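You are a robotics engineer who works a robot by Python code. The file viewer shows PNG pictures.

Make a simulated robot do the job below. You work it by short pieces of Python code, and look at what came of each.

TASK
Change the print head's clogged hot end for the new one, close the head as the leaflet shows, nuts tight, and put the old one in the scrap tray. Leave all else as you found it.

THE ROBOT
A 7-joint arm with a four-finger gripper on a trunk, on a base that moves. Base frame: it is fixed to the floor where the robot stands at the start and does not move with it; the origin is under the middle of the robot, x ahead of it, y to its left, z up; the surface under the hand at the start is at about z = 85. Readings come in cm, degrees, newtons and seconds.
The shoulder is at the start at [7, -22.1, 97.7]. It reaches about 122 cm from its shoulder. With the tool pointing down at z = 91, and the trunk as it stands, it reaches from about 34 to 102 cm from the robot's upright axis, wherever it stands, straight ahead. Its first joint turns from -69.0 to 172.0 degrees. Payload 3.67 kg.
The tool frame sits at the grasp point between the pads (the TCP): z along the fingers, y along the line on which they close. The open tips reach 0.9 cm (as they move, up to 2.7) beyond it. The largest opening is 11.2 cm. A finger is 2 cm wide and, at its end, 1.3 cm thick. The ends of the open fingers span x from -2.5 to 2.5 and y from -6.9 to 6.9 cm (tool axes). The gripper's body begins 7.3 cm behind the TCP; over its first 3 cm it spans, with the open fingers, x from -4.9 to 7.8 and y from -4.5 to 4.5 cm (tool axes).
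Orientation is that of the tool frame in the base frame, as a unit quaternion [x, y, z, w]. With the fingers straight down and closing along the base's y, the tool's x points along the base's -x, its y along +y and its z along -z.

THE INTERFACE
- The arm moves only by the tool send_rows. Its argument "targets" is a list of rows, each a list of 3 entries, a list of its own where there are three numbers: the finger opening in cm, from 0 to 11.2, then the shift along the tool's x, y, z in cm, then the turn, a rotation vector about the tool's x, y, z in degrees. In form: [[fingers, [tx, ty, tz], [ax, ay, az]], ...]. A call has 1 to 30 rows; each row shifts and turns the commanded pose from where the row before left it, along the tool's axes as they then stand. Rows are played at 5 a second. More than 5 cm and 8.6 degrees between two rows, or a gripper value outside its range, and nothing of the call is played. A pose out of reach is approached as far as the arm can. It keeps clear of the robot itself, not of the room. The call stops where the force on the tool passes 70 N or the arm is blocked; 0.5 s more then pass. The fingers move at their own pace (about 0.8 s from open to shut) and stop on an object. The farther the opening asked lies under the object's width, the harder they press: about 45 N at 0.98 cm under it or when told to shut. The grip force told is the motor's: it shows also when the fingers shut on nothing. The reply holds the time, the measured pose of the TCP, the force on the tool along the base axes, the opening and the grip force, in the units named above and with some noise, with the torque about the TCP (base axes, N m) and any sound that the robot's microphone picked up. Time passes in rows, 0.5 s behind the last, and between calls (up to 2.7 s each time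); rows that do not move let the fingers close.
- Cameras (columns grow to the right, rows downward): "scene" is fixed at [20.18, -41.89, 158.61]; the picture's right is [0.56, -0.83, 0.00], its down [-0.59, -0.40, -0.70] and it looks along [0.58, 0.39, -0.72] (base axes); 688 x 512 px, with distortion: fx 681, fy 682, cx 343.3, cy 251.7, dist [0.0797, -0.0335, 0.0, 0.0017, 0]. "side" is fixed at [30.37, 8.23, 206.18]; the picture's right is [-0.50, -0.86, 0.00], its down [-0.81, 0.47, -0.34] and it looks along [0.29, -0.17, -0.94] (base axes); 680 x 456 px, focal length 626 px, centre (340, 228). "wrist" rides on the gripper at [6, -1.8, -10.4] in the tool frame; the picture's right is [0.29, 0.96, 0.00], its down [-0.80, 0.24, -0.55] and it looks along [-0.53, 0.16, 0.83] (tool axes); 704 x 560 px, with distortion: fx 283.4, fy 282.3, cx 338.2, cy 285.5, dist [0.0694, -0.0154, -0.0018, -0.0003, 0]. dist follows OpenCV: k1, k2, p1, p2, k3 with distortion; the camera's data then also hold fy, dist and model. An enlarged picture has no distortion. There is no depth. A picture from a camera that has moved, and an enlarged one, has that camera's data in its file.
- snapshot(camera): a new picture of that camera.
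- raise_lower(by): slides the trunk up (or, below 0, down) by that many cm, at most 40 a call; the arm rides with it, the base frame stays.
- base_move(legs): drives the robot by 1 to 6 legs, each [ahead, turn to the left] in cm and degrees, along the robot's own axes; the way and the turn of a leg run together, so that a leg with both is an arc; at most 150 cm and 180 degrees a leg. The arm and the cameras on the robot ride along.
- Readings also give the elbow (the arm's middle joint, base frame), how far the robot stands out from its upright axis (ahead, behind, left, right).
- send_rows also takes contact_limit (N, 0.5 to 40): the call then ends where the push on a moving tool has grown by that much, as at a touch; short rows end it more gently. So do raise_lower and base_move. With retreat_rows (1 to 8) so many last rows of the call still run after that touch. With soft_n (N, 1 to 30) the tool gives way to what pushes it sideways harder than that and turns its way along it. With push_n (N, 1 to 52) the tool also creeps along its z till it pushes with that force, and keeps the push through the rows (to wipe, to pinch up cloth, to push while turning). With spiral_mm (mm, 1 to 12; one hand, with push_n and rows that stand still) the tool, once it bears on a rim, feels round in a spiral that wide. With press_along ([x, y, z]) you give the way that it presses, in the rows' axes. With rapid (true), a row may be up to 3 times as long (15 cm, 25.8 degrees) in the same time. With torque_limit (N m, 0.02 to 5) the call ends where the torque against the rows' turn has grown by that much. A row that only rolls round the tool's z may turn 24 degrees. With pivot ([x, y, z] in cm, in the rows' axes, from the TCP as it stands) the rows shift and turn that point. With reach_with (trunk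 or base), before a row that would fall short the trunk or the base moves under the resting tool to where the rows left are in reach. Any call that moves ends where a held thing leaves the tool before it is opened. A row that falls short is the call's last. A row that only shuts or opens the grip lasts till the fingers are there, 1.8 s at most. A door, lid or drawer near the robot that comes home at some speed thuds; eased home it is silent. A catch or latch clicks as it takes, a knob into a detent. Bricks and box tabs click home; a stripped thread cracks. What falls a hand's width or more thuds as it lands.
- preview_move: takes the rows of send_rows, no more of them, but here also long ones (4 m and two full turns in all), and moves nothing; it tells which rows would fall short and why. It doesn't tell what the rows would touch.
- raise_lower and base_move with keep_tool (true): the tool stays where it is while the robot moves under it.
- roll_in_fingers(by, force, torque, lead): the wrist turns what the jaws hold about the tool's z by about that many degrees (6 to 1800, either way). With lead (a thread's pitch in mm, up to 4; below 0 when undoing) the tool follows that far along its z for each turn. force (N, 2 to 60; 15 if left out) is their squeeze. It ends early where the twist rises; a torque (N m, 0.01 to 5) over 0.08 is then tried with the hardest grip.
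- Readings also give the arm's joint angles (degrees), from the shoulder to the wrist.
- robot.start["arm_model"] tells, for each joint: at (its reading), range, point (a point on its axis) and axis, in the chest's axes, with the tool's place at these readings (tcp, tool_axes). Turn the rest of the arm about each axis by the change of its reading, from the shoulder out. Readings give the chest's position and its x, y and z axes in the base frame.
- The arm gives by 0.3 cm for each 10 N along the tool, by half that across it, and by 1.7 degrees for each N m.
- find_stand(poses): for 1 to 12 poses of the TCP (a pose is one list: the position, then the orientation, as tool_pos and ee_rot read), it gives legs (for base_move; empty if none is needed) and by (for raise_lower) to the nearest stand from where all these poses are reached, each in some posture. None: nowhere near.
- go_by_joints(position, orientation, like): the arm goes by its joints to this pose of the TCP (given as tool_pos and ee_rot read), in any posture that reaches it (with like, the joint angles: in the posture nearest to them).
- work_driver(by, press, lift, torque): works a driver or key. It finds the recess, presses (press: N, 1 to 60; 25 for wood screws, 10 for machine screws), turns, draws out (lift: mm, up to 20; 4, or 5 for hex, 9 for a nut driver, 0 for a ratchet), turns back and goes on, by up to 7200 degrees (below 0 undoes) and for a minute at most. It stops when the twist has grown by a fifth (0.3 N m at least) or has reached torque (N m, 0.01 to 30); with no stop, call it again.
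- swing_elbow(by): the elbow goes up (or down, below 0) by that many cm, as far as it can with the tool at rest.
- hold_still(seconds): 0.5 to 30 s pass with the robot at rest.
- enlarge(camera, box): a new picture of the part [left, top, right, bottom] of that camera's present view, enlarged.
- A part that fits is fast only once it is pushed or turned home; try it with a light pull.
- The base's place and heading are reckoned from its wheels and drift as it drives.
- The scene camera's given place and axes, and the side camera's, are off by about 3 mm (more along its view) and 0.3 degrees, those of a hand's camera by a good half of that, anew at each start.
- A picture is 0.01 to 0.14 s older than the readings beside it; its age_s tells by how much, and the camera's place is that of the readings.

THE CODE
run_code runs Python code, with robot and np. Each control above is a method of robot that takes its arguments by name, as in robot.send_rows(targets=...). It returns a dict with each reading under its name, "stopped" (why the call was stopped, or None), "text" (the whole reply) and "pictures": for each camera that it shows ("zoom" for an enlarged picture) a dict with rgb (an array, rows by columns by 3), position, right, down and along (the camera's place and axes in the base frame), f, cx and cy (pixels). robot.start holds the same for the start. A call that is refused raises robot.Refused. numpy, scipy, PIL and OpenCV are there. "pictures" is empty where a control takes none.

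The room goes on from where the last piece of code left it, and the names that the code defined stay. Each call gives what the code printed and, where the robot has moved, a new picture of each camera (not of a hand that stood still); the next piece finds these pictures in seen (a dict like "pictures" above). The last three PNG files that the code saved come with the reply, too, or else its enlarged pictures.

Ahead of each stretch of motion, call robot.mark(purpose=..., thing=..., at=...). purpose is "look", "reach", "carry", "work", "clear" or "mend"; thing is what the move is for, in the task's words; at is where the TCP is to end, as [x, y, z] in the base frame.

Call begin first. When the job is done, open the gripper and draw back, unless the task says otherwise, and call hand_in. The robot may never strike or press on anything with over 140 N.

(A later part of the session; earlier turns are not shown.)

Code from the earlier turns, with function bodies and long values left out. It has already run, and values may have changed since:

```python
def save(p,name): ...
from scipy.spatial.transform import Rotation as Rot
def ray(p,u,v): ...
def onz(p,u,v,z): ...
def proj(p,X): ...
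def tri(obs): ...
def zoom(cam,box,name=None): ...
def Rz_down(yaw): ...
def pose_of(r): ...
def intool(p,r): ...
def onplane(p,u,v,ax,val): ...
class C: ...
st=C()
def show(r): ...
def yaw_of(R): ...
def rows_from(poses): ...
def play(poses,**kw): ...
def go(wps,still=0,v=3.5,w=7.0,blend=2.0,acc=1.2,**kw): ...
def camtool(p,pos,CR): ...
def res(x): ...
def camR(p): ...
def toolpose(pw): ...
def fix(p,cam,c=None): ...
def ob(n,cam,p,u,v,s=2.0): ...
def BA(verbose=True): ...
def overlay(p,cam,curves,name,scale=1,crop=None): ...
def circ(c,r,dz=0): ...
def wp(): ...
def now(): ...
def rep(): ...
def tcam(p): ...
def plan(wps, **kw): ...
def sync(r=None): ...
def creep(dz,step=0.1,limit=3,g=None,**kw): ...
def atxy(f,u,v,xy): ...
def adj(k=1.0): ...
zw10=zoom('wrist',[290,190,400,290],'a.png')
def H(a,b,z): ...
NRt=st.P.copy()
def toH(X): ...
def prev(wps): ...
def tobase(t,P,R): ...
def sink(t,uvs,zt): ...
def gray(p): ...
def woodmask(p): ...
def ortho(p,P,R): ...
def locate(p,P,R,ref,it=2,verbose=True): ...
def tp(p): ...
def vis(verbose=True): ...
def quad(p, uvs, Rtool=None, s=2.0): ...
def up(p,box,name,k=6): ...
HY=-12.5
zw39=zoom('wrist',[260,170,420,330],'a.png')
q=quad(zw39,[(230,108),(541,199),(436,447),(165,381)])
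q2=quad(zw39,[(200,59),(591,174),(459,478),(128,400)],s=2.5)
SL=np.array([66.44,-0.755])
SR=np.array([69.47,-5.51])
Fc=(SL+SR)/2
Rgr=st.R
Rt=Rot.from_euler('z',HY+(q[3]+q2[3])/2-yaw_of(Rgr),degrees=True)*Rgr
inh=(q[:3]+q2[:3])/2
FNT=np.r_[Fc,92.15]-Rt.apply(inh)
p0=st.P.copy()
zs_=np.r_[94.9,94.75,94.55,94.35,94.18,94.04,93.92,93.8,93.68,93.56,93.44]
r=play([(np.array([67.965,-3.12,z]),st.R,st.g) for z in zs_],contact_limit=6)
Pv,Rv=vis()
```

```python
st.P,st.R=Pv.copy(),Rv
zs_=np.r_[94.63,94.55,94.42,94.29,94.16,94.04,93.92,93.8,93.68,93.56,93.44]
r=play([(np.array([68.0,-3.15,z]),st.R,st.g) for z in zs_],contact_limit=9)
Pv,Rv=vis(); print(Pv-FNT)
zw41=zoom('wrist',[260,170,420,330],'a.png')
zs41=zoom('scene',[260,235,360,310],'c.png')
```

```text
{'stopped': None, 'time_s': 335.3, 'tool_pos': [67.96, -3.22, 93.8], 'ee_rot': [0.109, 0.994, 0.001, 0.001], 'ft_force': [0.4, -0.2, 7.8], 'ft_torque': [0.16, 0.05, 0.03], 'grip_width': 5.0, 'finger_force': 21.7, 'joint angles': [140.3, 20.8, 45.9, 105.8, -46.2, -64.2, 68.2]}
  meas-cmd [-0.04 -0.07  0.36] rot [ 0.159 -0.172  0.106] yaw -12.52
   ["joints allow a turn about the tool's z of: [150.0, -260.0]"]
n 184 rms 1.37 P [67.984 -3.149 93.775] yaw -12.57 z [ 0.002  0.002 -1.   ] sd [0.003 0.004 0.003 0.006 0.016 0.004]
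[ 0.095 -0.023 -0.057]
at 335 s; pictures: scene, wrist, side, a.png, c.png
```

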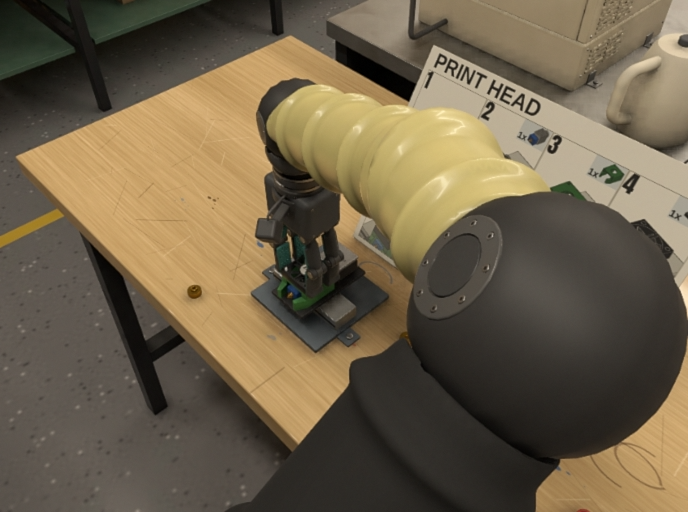

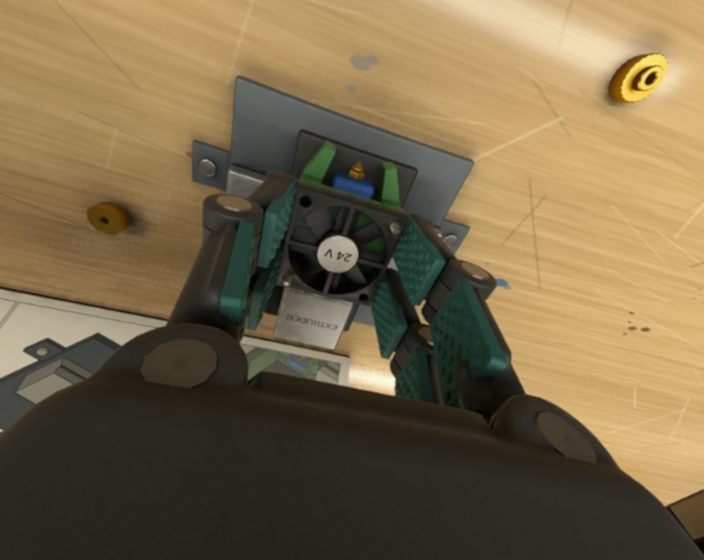

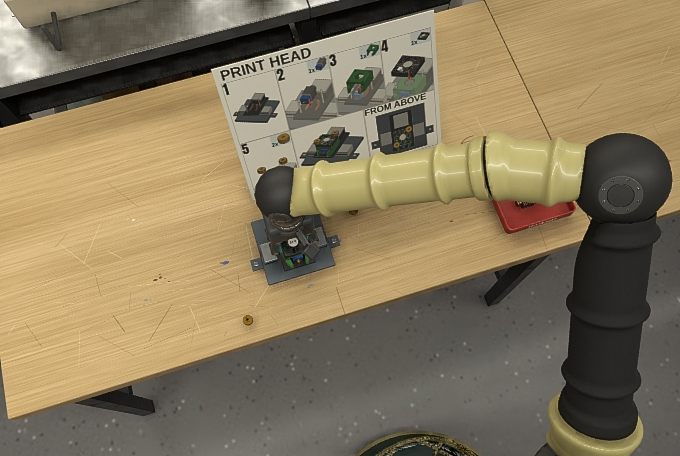

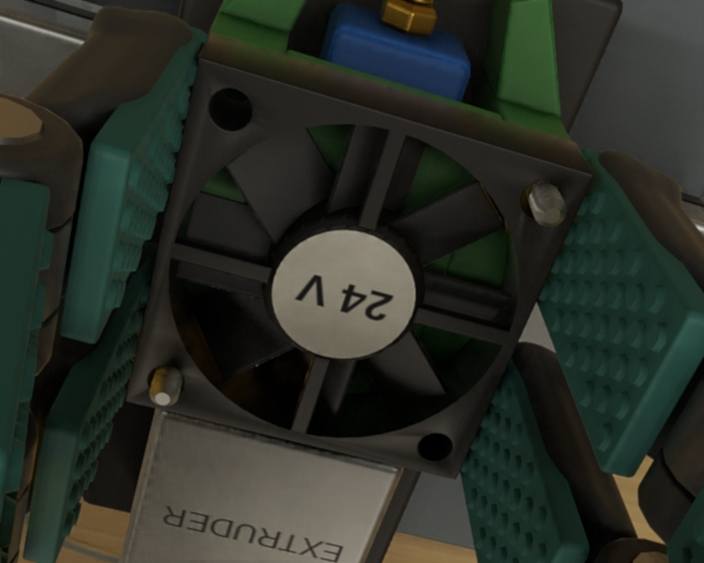

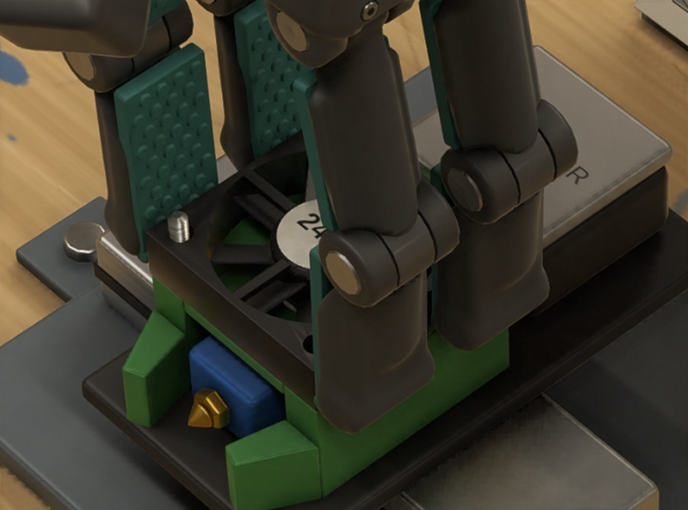

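```python
f=tobase(tcam(zw41),Pv,Rv); print('tips',onz(f,162,399,92.75),onz(f,547,213,92.75))
st.P,st.R=Pv-[0,0,0.3],Rv
robot.mark(purpose='clear',thing='fan',at=[float(Pv[0]),float(Pv[1]),97.0])
r=play([(Pv-[0,0,0.05],st.R,4.5),(Pv,st.R,5.6),(Pv+[0,0,0.05],st.R,6.0)]+[(Pv+[0,0,z],st.R,6.0) for z in (0.5,1.5)])
robot.mark(purpose='reach',thing='rear nut',at=[float(NRt[0]),float(NRt[1]),88.0])
p0=st.P.copy()
r=go([([p0[0],p0[1],98.2],None,6.0),([*NRt[:2],96.5],HY,3.0),([*NRt[:2],90.0],HY,None,2.5)],blend=2.0)
assert not r['stopped']
rep()
zw42=zoom('wrist',[290,180,400,280],'a.png')
zd42=zoom('side',[262,212,326,276],'b.png')
```

```text
tips [69.459 -5.511 92.75 ] [66.427 -0.823 92.75 ]
{'stopped': None, 'time_s': 336.9, 'tool_pos': [68.11, -3.17, 95.38], 'ee_rot': [0.11, 0.994, -0.001, -0.002], 'ft_force': [-0.1, 0.2, -0.4], 'ft_torque': [0.01, 0.0, 0.01], 'grip_width': 6.0, 'finger_force': 0.1, 'joint angles': [141.1, 20.8, 46.2, 104.8, -44.9, -65.9, 67.2]}
  meas-cmd [ 0.126 -0.021  0.105] rot [-0.219  0.369 -0.055] yaw -12.63
   ["joints allow a turn about the tool's z of: [150.0, -260.0]"]
{'stopped': None, 'time_s': 339.3, 'tool_pos': [69.67, -17.86, 89.93], 'ee_rot': [0.11, 0.994, -0.001, -0.002], 'ft_force': [0.3, 0.5, 0.6], 'ft_torque': [-0.03, 0.03, 0.02], 'grip_width': 3.04, 'finger_force': 0.2, 'joint angles': [140.7, 32.6, 38.2, 108.3, -52.9, -64.7, 59.9]}
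  meas-cmd [-0.212 -0.036 -0.07 ] rot [-0.089  0.24  -0.13 ] yaw -12.63
   ["joints allow a turn about the tool's z of: [170.0, -240.0]"]
true [ 69.854 -17.829  89.997] true-cmd [-0.028 -0.006 -0.003] rot [-0.104  0.201 -0.204]
at 339 s; pictures: scene, wrist, side, a.png, b.png
```

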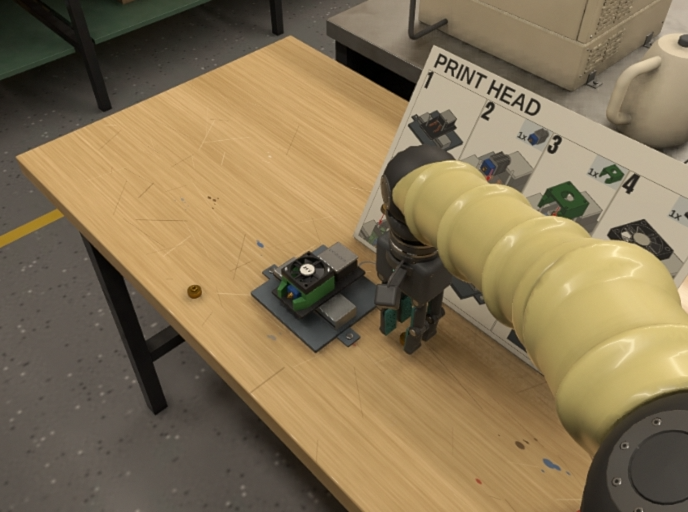

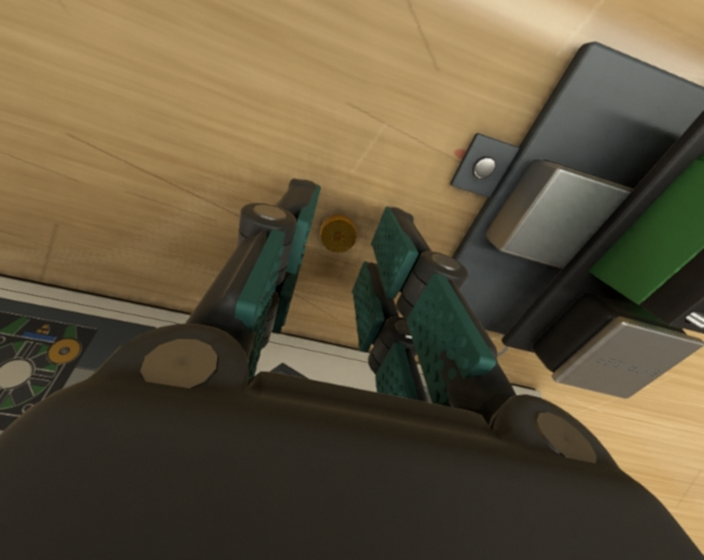

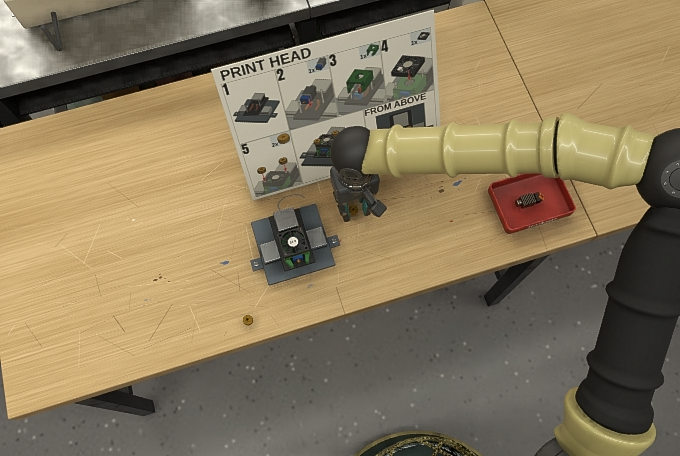

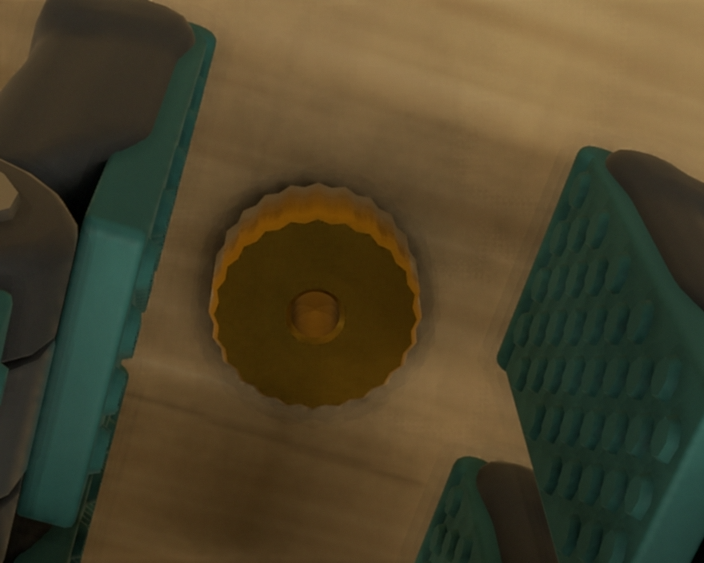

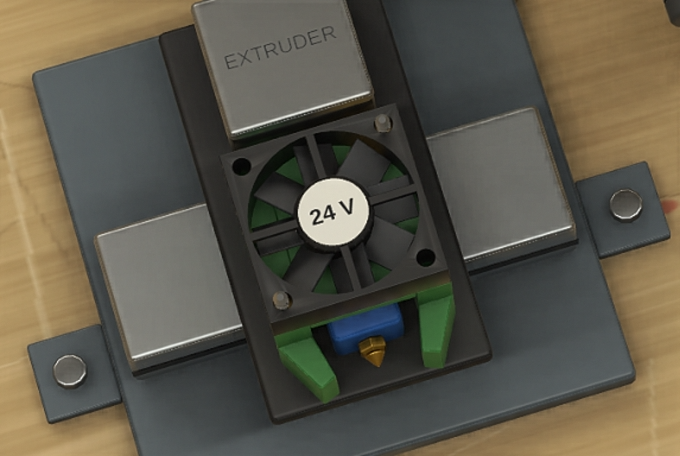

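```python
adj(0.7); print(st.P)
off=onz(tcam(zw42),317,314,st.P[2]-86.37); print(off)
c=st.P+st.R.apply(off); G=np.array([c[0],c[1],88.0])
r=go([(G+[0,0,1.2],HY),(G,HY)],v=0.7,blend=0.3,contact_limit=4)
assert not r['stopped']
r=play([(G,st.R,2.2),(G,st.R,1.3),(G,st.R,1.3),(G,st.R,1.3)])
rep()
zw43=zoom('wrist',[290,190,400,290],'a.png')
```

```text
[ 69.798 -17.838  89.975]
[0.034 0.028 3.605]
{'stopped': None, 'time_s': 340.6, 'tool_pos': [69.69, -17.82, 88.22], 'ee_rot': [0.11, 0.994, -0.001, -0.002], 'ft_force': [-0.3, -0.8, 0.6], 'ft_torque': [-0.01, 0.0, 0.0], 'grip_width': 3.04, 'finger_force': 0.2, 'joint angles': [139.5, 32.7, 37.9, 108.9, -54.1, -63.3, 60.7]}
  meas-cmd [-0.071 -0.013  0.22 ] rot [-0.089  0.24  -0.13 ] yaw -12.63
   ["joints allow a turn about the tool's z of: [170.0, -240.0]"]
{'stopped': None, 'time_s': 341.6, 'tool_pos': [69.72, -17.8, 88.21], 'ee_rot': [0.11, 0.994, -0.001, -0.002], 'ft_force': [-0.1, 0.1, 0.3], 'ft_torque': [0.05, -0.01, 0.02], 'grip_width': 1.69, 'finger_force': 14.9, 'joint angles': [139.5, 32.6, 37.8, 108.8, -54.1, -63.3, 60.6]}
  meas-cmd [-0.041  0.007  0.21 ] rot [-0.089  0.24  -0.13 ] yaw -12.63
   ['mean force: [0.0, 0.03, 0.19]', "joints allow a turn about the tool's z of: [170.0, -240.0]"]
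true [ 69.85  -17.78   88.078] true-cmd [0.089 0.027 0.078] rot [-0.072  0.378  0.012]
at 342 s; pictures: scene, wrist, side, a.png
```

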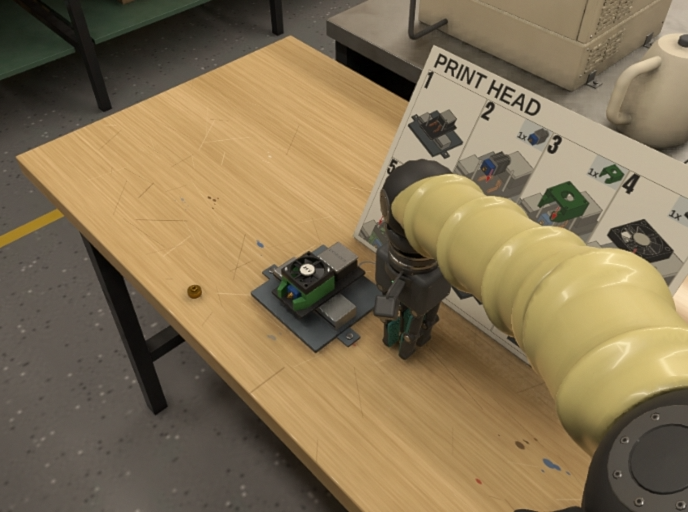

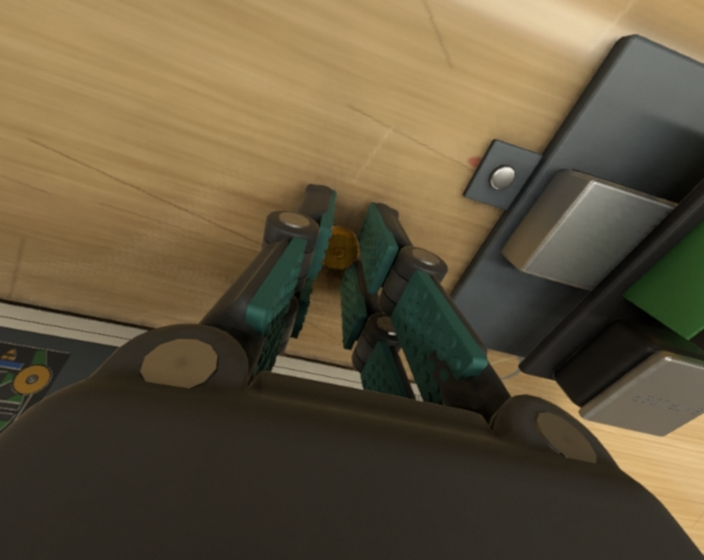

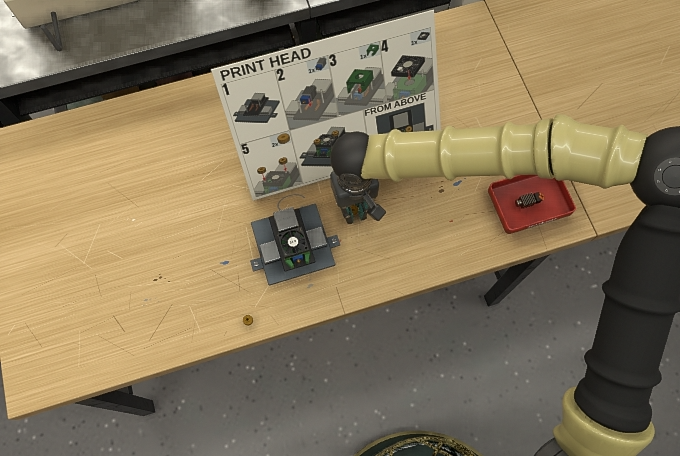

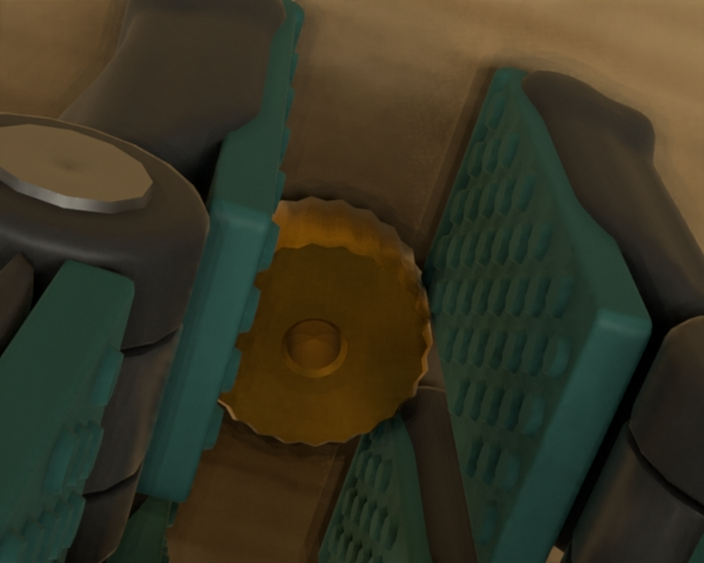

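```python
G2=G-[0,0,0.22]
r=play([(G,st.R,2.2),(G2,st.R,2.2),(G2,st.R,2.2),(G2,st.R,1.3),(G2,st.R,1.3),(G2,st.R,1.3)])
zw43=zoom('wrist',[290,190,400,290],'b.png')
adj(0.8)
SR=np.array([69.465,-5.51]); SL=np.array([66.435,-0.78])
robot.mark(purpose='carry',thing='rear nut',at=[float(SR[0]),float(SR[1]),95.3])
p0=st.P.copy()
r=go([([p0[0],p0[1],96.0],None),([SR[0],SR[1]-0.05,98.3],HY),([SR[0],SR[1]-0.05,96.2],HY)],v=2.5,blend=2.5,still=1)
assert not r['stopped']
Pv,Rv=vis()
zw44=zoom('wrist',[290,190,400,290],'a.png')
zs44=zoom('scene',[270,225,370,300],'c.png')
```

```text
{'stopped': None, 'time_s': 343.6, 'tool_pos': [69.77, -17.8, 87.94], 'ee_rot': [0.109, 0.994, 0.003, 0.0], 'ft_force': [-0.4, 0.6, -0.6], 'ft_torque': [-0.01, 0.0, 0.01], 'grip_width': 1.65, 'finger_force': 12.7, 'joint angles': [139.5, 32.8, 37.7, 109.1, -54.4, -62.6, 60.7]}
  meas-cmd [0.009 0.007 0.16 ] rot [ 0.342 -0.037 -0.016] yaw -12.52
   ['mean force: [0.0, 0.12, 0.05]', "joints allow a turn about the tool's z of: [170.0, -240.0]"]
{'stopped': None, 'time_s': 346.0, 'tool_pos': [69.53, -5.42, 96.18], 'ee_rot': [0.109, 0.994, -0.003, -0.001], 'ft_force': [-0.8, -0.6, -0.3], 'ft_torque': [0.02, -0.02, 0.06], 'grip_width': 1.65, 'finger_force': 12.4, 'joint angles': [140.9, 22.4, 45.6, 103.1, -45.4, -67.6, 64.8]}
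  meas-cmd [ 0.065  0.14  -0.02 ] rot [-0.329  0.151 -0.016] yaw -12.52
   ["joints allow a turn about the tool's z of: [150.0, -250.0]"]
n 189 rms 1.58 P [69.559 -5.407 96.062] yaw -12.55 z [-0.002 -0.006 -1.   ] sd [0.004 0.005 0.003 0.01  0.023 0.004]
at 346 s; pictures: scene, wrist, side, b.png, a.png, c.png
```

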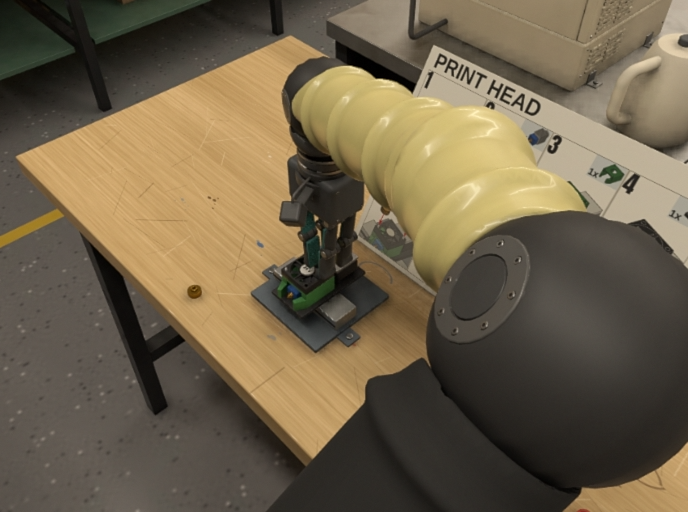

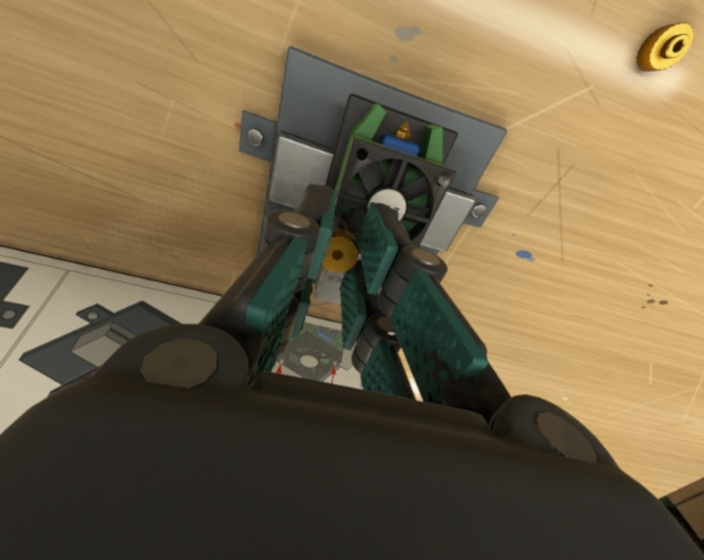

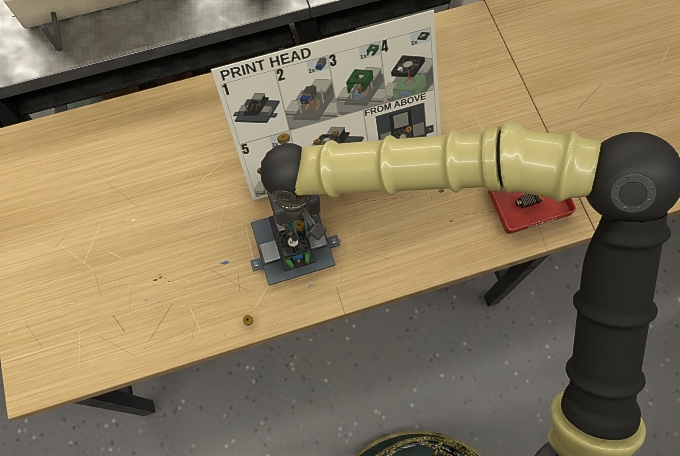

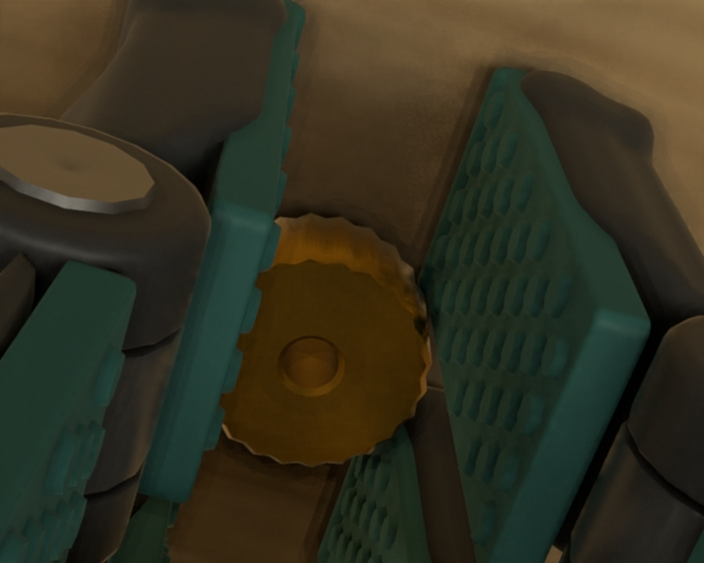

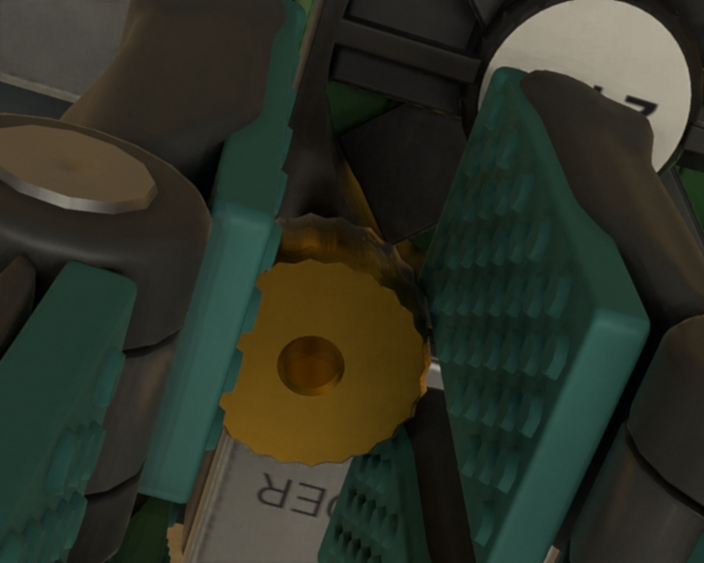

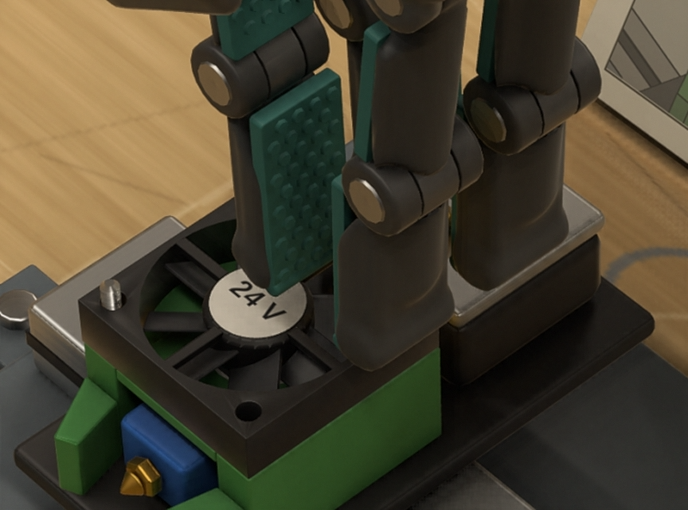

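```python
st.P,st.R=Pv.copy(),Rv
Rt=Rz_down(HY)
zs_=np.r_[95.95,95.85,95.75,np.arange(95.66,94.85,-0.08)]
r=play([(np.array([SR[0]-0.01,SR[1]-0.01,z]),Rt,st.g) for z in zs_],contact_limit=3.5)
Pv,Rv=vis(); print(Pv+Rv.apply([0,0,2.7]),SR)
zw45=zoom('wrist',[290,190,400,290],'a.png')
```

```text
{'stopped': "stopped in row 11: the force on the tool changed by as much as was asked; the commanded pose now lies on the row's line, as far along as the tool got", 'time_s': 348.6, 'tool_pos': [69.23, -5.81, 95.45], 'ee_rot': [0.11, 0.994, 0.001, 0.001], 'ft_force': [0.7, 0.5, 0.4], 'ft_torque': [-0.02, -0.02, -0.03], 'grip_width': 1.65, 'finger_force': 12.3, 'joint angles': [140.8, 23.1, 45.7, 104.2, -46.3, -66.7, 65.5]}
  meas-cmd [-0.225 -0.29   0.59 ] rot [ 0.101 -0.126 -0.13 ] yaw -12.63
   ["joints allow a turn about the tool's z of: [150.0, -250.0]", "stopped in row 11: the force on the tool changed by as much as was asked; the commanded pose now lies on the row's line, as far along as the tool got"]
n 163 rms 1.52 P [69.285 -5.679 95.455] yaw -12.54 z [ 0.003  0.002 -1.   ] sd [0.004 0.005 0.003 0.012 0.024 0.004]
[69.294 -5.674 92.755] [69.465 -5.51 ]
at 349 s; pictures: scene, wrist, side, a.png
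```

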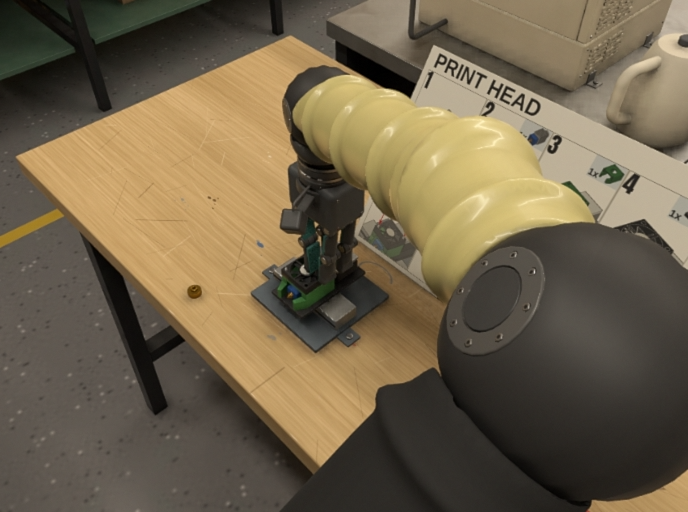

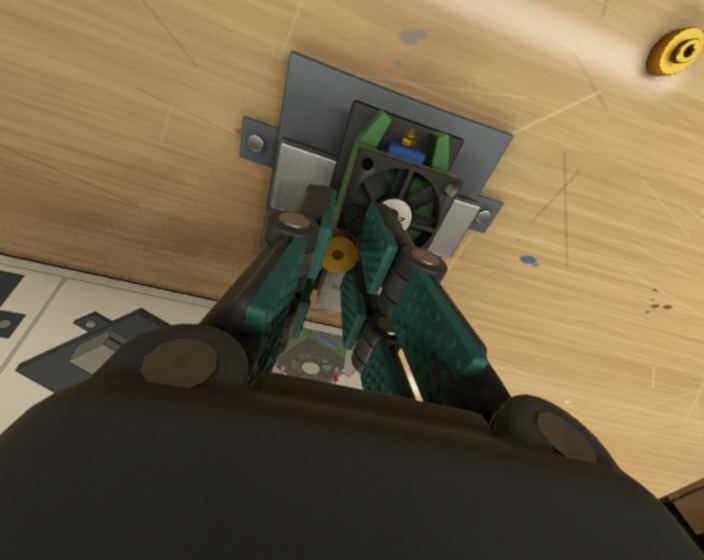

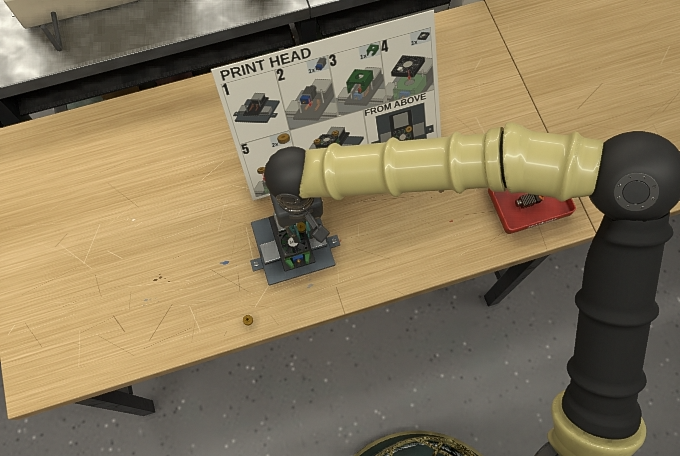

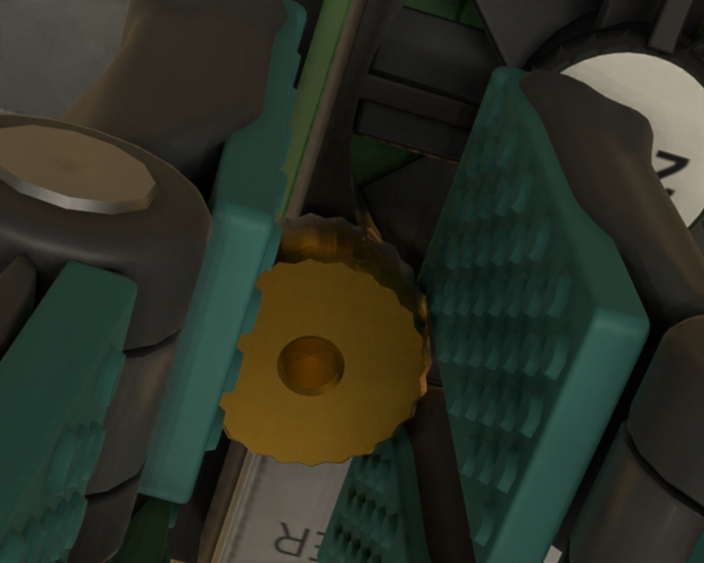

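```python
st.P,st.R=Pv.copy(),Rv
d=np.r_[SR-(Pv+Rv.apply([0,0,2.7]))[:2],0]
p0=st.P.copy()
r=play([(p0+[0,0,0.08],st.R,st.g),(p0+d*0.5+[0,0,0.1],st.R,st.g),(p0+d*0.9+[0,0,0.08],st.R,st.g),(p0+d*0.9+[0,0,0.0],st.R,st.g)])
Pv,Rv=vis(); print(Pv+Rv.apply([0,0,2.7]),SR)
```

```text
{'stopped': None, 'time_s': 349.6, 'tool_pos': [69.38, -5.64, 95.42], 'ee_rot': [0.109, 0.994, 0.001, 0.001], 'ft_force': [0.5, -0.1, -0.1], 'ft_torque': [0.02, 0.0, 0.03], 'grip_width': 1.65, 'finger_force': 11.7, 'joint angles': [140.9, 22.6, 45.1, 103.9, -45.8, -66.4, 65.1]}
  meas-cmd [-0.059 -0.109 -0.035] rot [-0.002  0.06   0.024] yaw -12.52
   ["joints allow a turn about the tool's z of: [150.0, -250.0]"]
n 198 rms 1.9 P [69.445 -5.554 95.466] yaw -12.54 z [ 0.005  0.001 -1.   ] sd [0.003 0.004 0.003 0.007 0.018 0.003]
[69.457 -5.551 92.766] [69.465 -5.51 ]
at 350 s; pictures: scene, wrist, side
```

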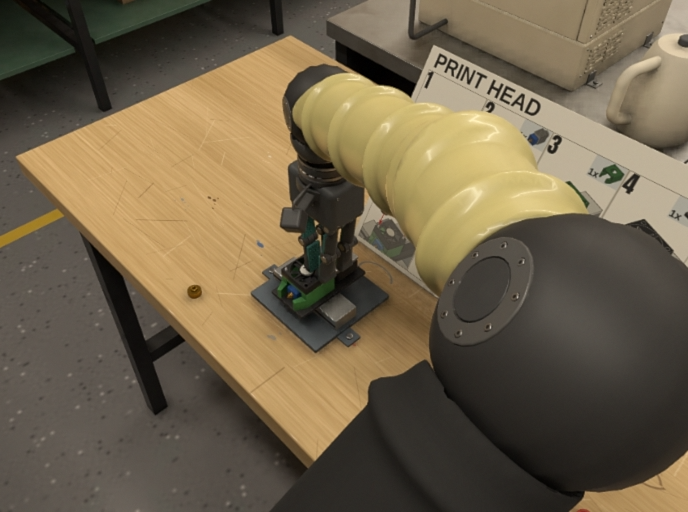

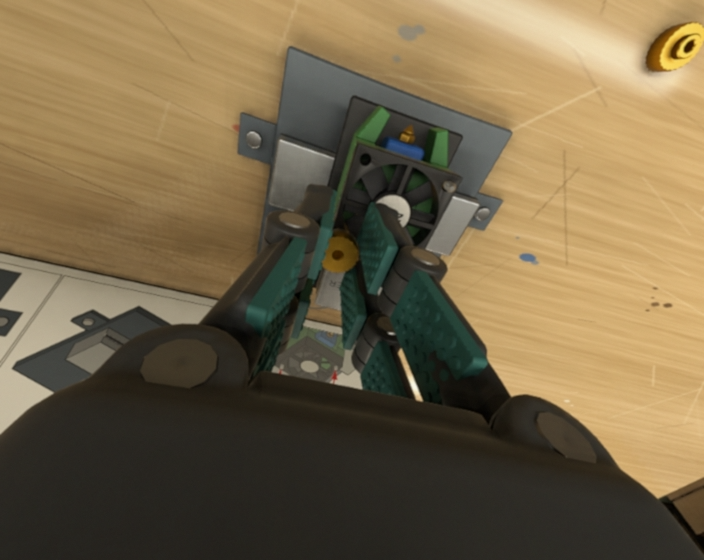

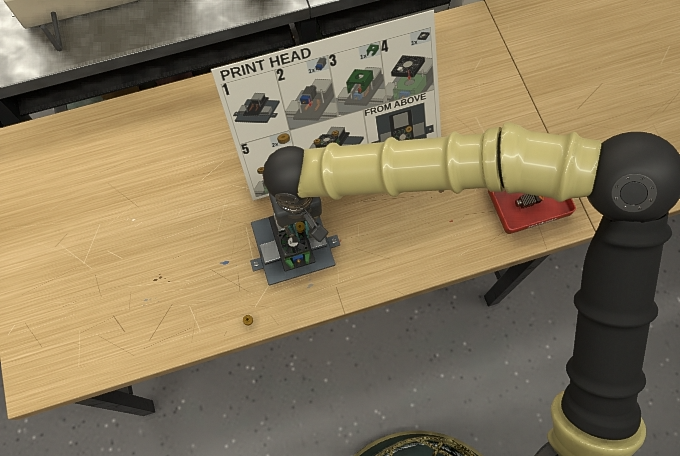

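```python
p0=st.P.copy()
r=play([(p0+[0.0,0.03,-0.07*(i+1)],st.R,st.g) for i in range(9)],contact_limit=4)
Pv,Rv=vis(); print(Pv+Rv.apply([0,0,2.7]),SR)
zw46=zoom('wrist',[290,190,400,290],'a.png')
```

```text
{'stopped': "stopped in row 8: the force on the tool changed by as much as was asked; the commanded pose now lies on the row's line, as far along as the tool got", 'time_s': 351.6, 'tool_pos': [69.36, -5.46, 95.15], 'ee_rot': [0.109, 0.994, 0.001, 0.001], 'ft_force': [-0.2, 0.6, 0.9], 'ft_torque': [0.02, 0.01, -0.03], 'grip_width': 1.65, 'finger_force': 12.5, 'joint angles': [140.9, 22.4, 45.0, 104.0, -45.8, -66.0, 65.1]}
  meas-cmd [-0.079  0.041  0.325] rot [-0.002  0.06   0.024] yaw -12.52
   ["joints allow a turn about the tool's z of: [150.0, -250.0]", "stopped in row 8: the force on the tool changed by as much as was asked; the commanded pose now lies on the row's line, as far along as the tool got"]
n 185 rms 1.91 P [69.464 -5.472 95.218] yaw -12.52 z [ 0.003  0.002 -1.   ] sd [0.004 0.005 0.003 0.009 0.021 0.004]
[69.473 -5.466 92.518] [69.465 -5.51 ]
at 352 s; pictures: scene, wrist, side, a.png
```

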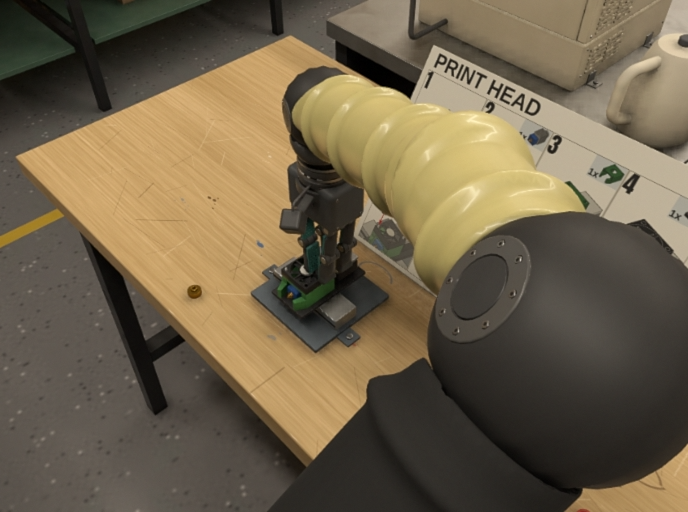

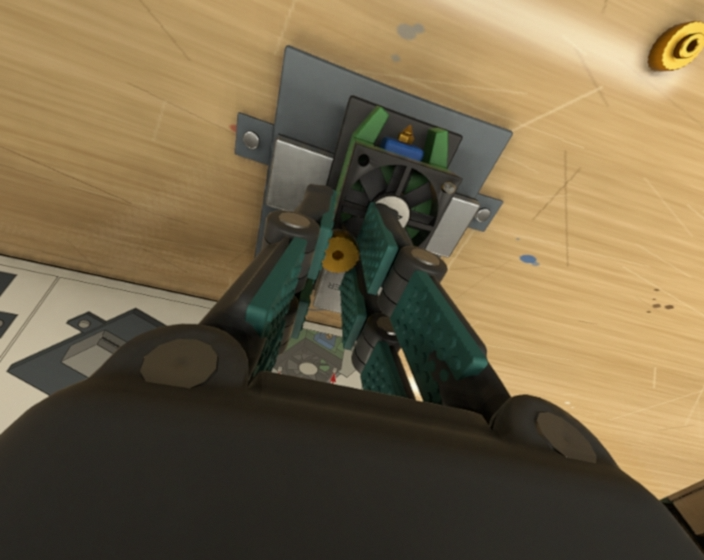

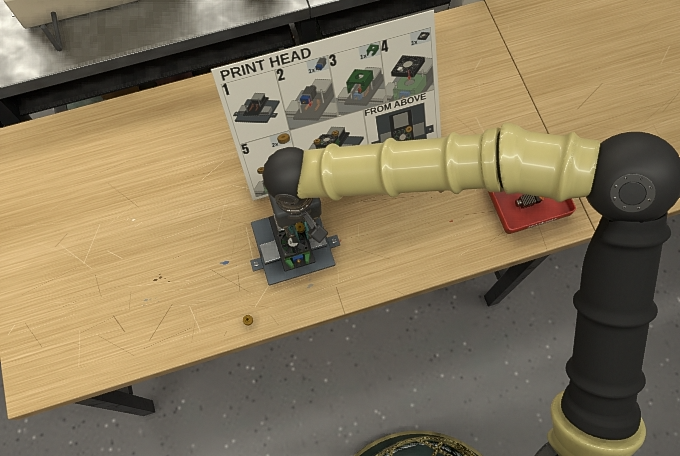

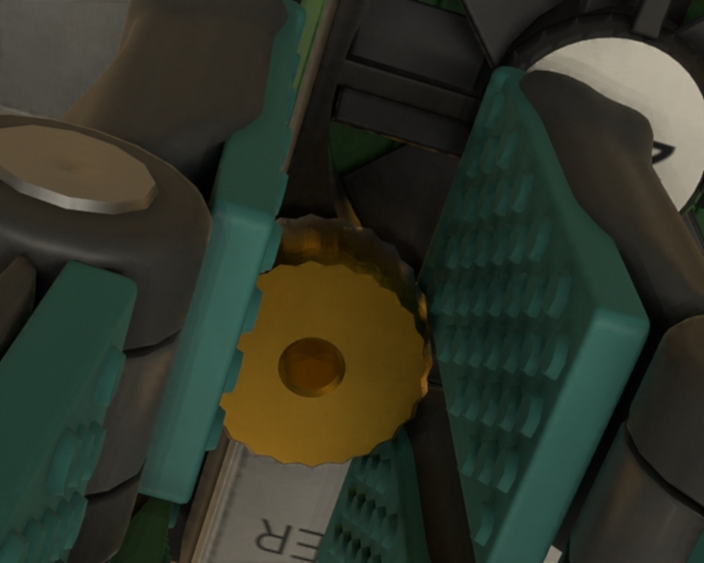

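```python
robot.mark(purpose='work',thing='rear nut',at=[float(SR[0]),float(SR[1]),95.1])
r=robot.roll_in_fingers(by=510,force=15,torque=0.06,lead=0.7); st.r=r; print(r['text'])
Pv,Rv=vis()
zw47=zoom('wrist',[290,190,400,290],'a.png')
zs47=zoom('scene',[270,225,370,300],'c.png')
```

```text
time_s: 388.0
tool_pos: [69.42, -5.41, 94.9]
ee_rot: [-0.143, 0.99, -0.003, -0.002]
ft_force: [-0.7, 0.9, 0.1]
mean force: [-0.06, -0.16, -0.16]
ft_torque: [0.01, 0.02, 0.01]
grip_width: 2.45
finger_force: 0.0
joint angles: [146.3, 15.8, 36.0, 103.9, -36.2, -60.5, 28.8]
elbow: [37.16, -34.16, 138.64]
trunk travel left (down, up): [-42.8, 41.2]
robot x, y, heading: [0.05, -0.09, 0.1]
stands out: [76.2, 28.0, 30.0, 43.0]
chest position: [-0.14, -0.02, 97.88]
chest axes: [[1.0, 0.0, -0.0002], [0.0, 1.0, 0.0003], [0.0002, -0.0003, 1.0]]
fingers rolled: 510.0
strokes: 5
n 145 rms 1.57 P [69.423 -5.345 94.949] yaw 16.47 z [-0.003 -0.007 -1.   ] sd [0.006 0.004 0.004 0.008 0.025 0.005]
at 388 s; pictures: scene, wrist, side, a.png, c.png
```

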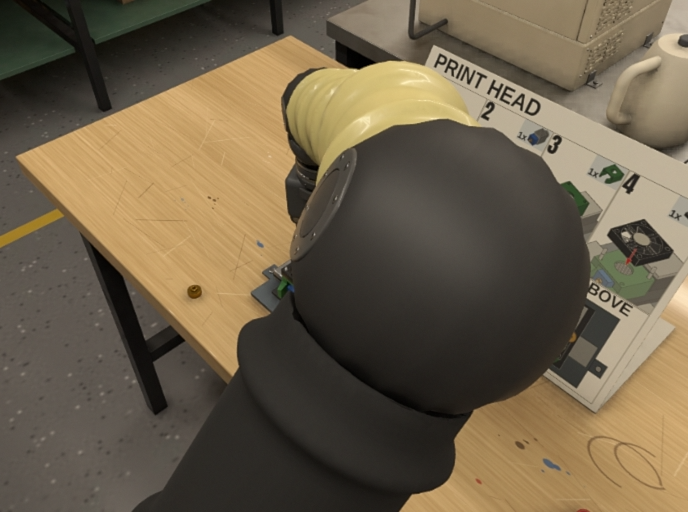

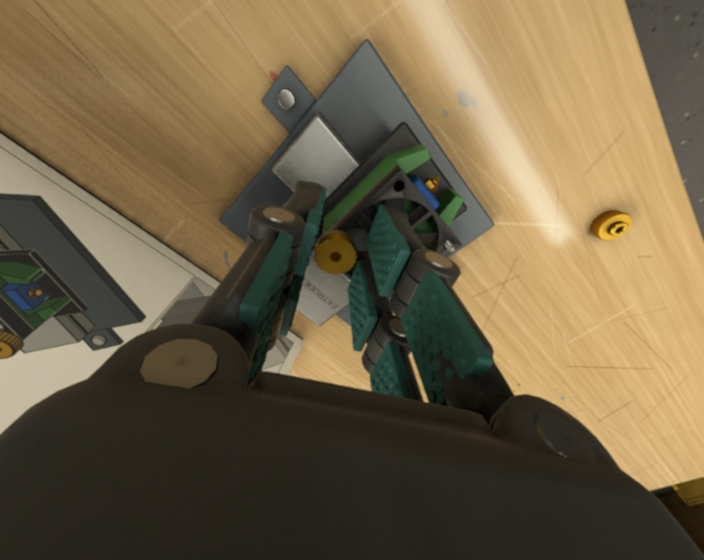

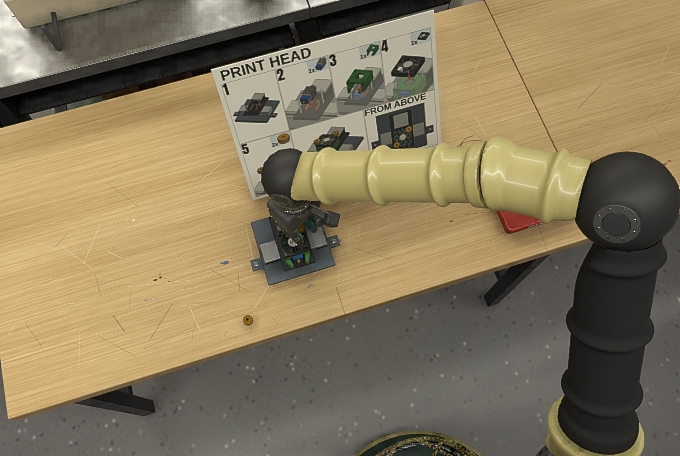

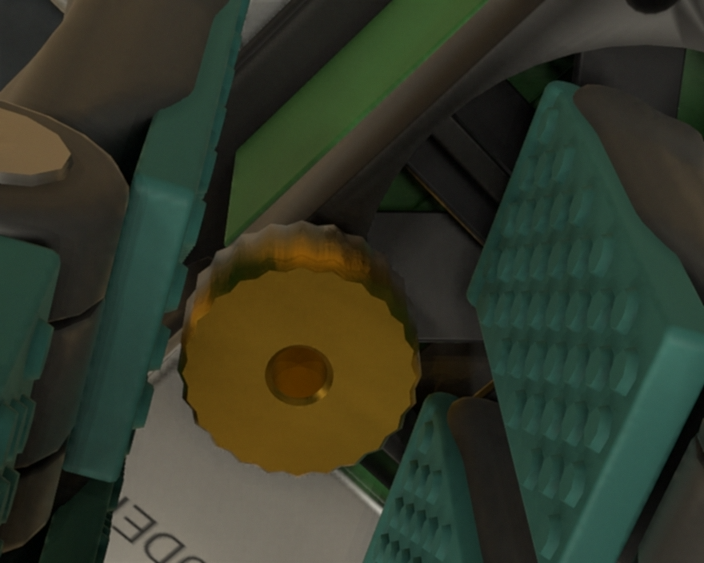

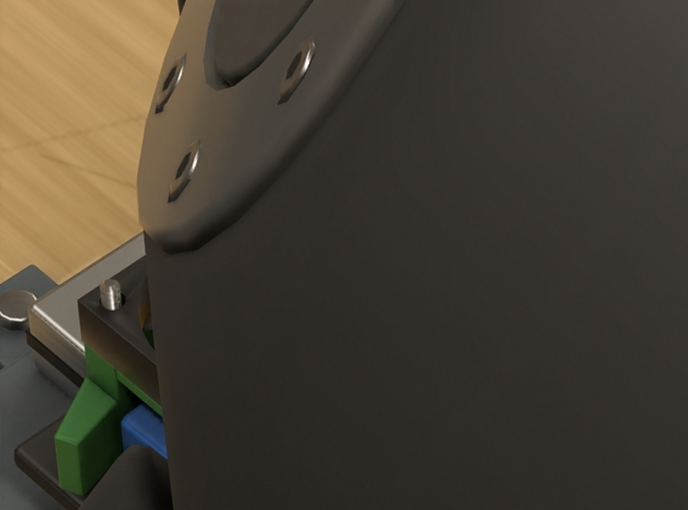

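```python
f=tobase(tcam(zw47),Pv,Rv); print('now',atxy(f,299,375,SR), onz(f,299,375,93.65))
print(np.linalg.norm(onz(f,180,372,93.65)-onz(f,420,372,93.65)))
print('held at start: z top', 95.218-onplane(tcam(zw46),311,367,0,0.0)[2], ' tight at first:',95.0-onplane(tcam(zw10),314,356,0,0.0)[2])
```

```text
now [69.44  -5.47  93.714] [69.469 -5.452 93.65 ]
1.9508965888558445
held at start: z top 93.76222200352686  tight at first: 93.33299857822679
at 388 s; pictures: none, as the robot has not moved
```

```python
st.P,st.R=Pv.copy(),Rv; st.g=2.45
Pn=np.array([69.45,-5.42,95.28])
r=play([((st.P+Pn)/2,st.R,2.9),(Pn,st.R,2.9)])
Pv,Rv=vis(); print(Pv+Rv.apply([0,0,2.0]))
r=robot.roll_in_fingers(by=1440,force=15,torque=0.2,lead=0.7); st.r=r; print(r['text'])
Pv,Rv=vis()
zw48=zoom('wrist',[290,190,400,290],'a.png')
zs48=zoom('scene',[270,225,370,300],'c.png')
```

```text
{'stopped': None, 'time_s': 388.8, 'tool_pos': [69.31, -5.54, 95.31], 'ee_rot': [-0.144, 0.99, -0.002, -0.001], 'ft_force': [-0.1, 0.1, -0.1], 'ft_torque': [-0.01, 0.01, -0.02], 'grip_width': 2.88, 'finger_force': 0.0, 'joint angles': [146.6, 16.0, 36.0, 103.9, -36.1, -60.8, 28.6]}
  meas-cmd [-0.14 -0.12  0.03] rot [ 0.177 -0.118  0.079] yaw 16.55
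   ["joints allow a turn about the tool's z of: [150.0, -220.0]"]
n 147 rms 1.7 P [69.374 -5.504 95.28 ] yaw 16.47 z [-0.002 -0.007 -1.   ] sd [0.006 0.005 0.003 0.008 0.024 0.005]
[69.37  -5.518 93.28 ]
time_s: 478.2
tool_pos: [69.49, -5.43, 95.0]
ee_rot: [-0.334, 0.942, -0.004, -0.005]
ft_force: [0.6, 0.1, 0.1]
mean force: [0.09, 0.0, -0.39]
ft_torque: [-0.05, -0.01, -0.01]
grip_width: 2.5
finger_force: 0.0
joint angles: [151.4, 7.3, 26.5, 103.6, -22.8, -55.8, -4.8]
elbow: [34.77, -27.04, 142.16]
trunk travel left (down, up): [-42.7, 41.3]
robot x, y, heading: [0.05, -0.09, 0.1]
stands out: [76.5, 28.0, 30.0, 35.0]
chest position: [0.13, -0.11, 98.06]
chest axes: [[1.0, -0.0001, 0.0], [0.0001, 1.0, 0.0], [0.0, 0.0, 1.0]]
fingers rolled: 1057.0
strokes: 10
n 56 rms 2.08 P [69.372 -5.372 95.016] yaw 39.08 z [-0.002 -0.01  -1.   ] sd [0.022 0.012 0.01  0.021 0.101 0.016]
at 478 s; pictures: scene, wrist, side, a.png, c.png
```

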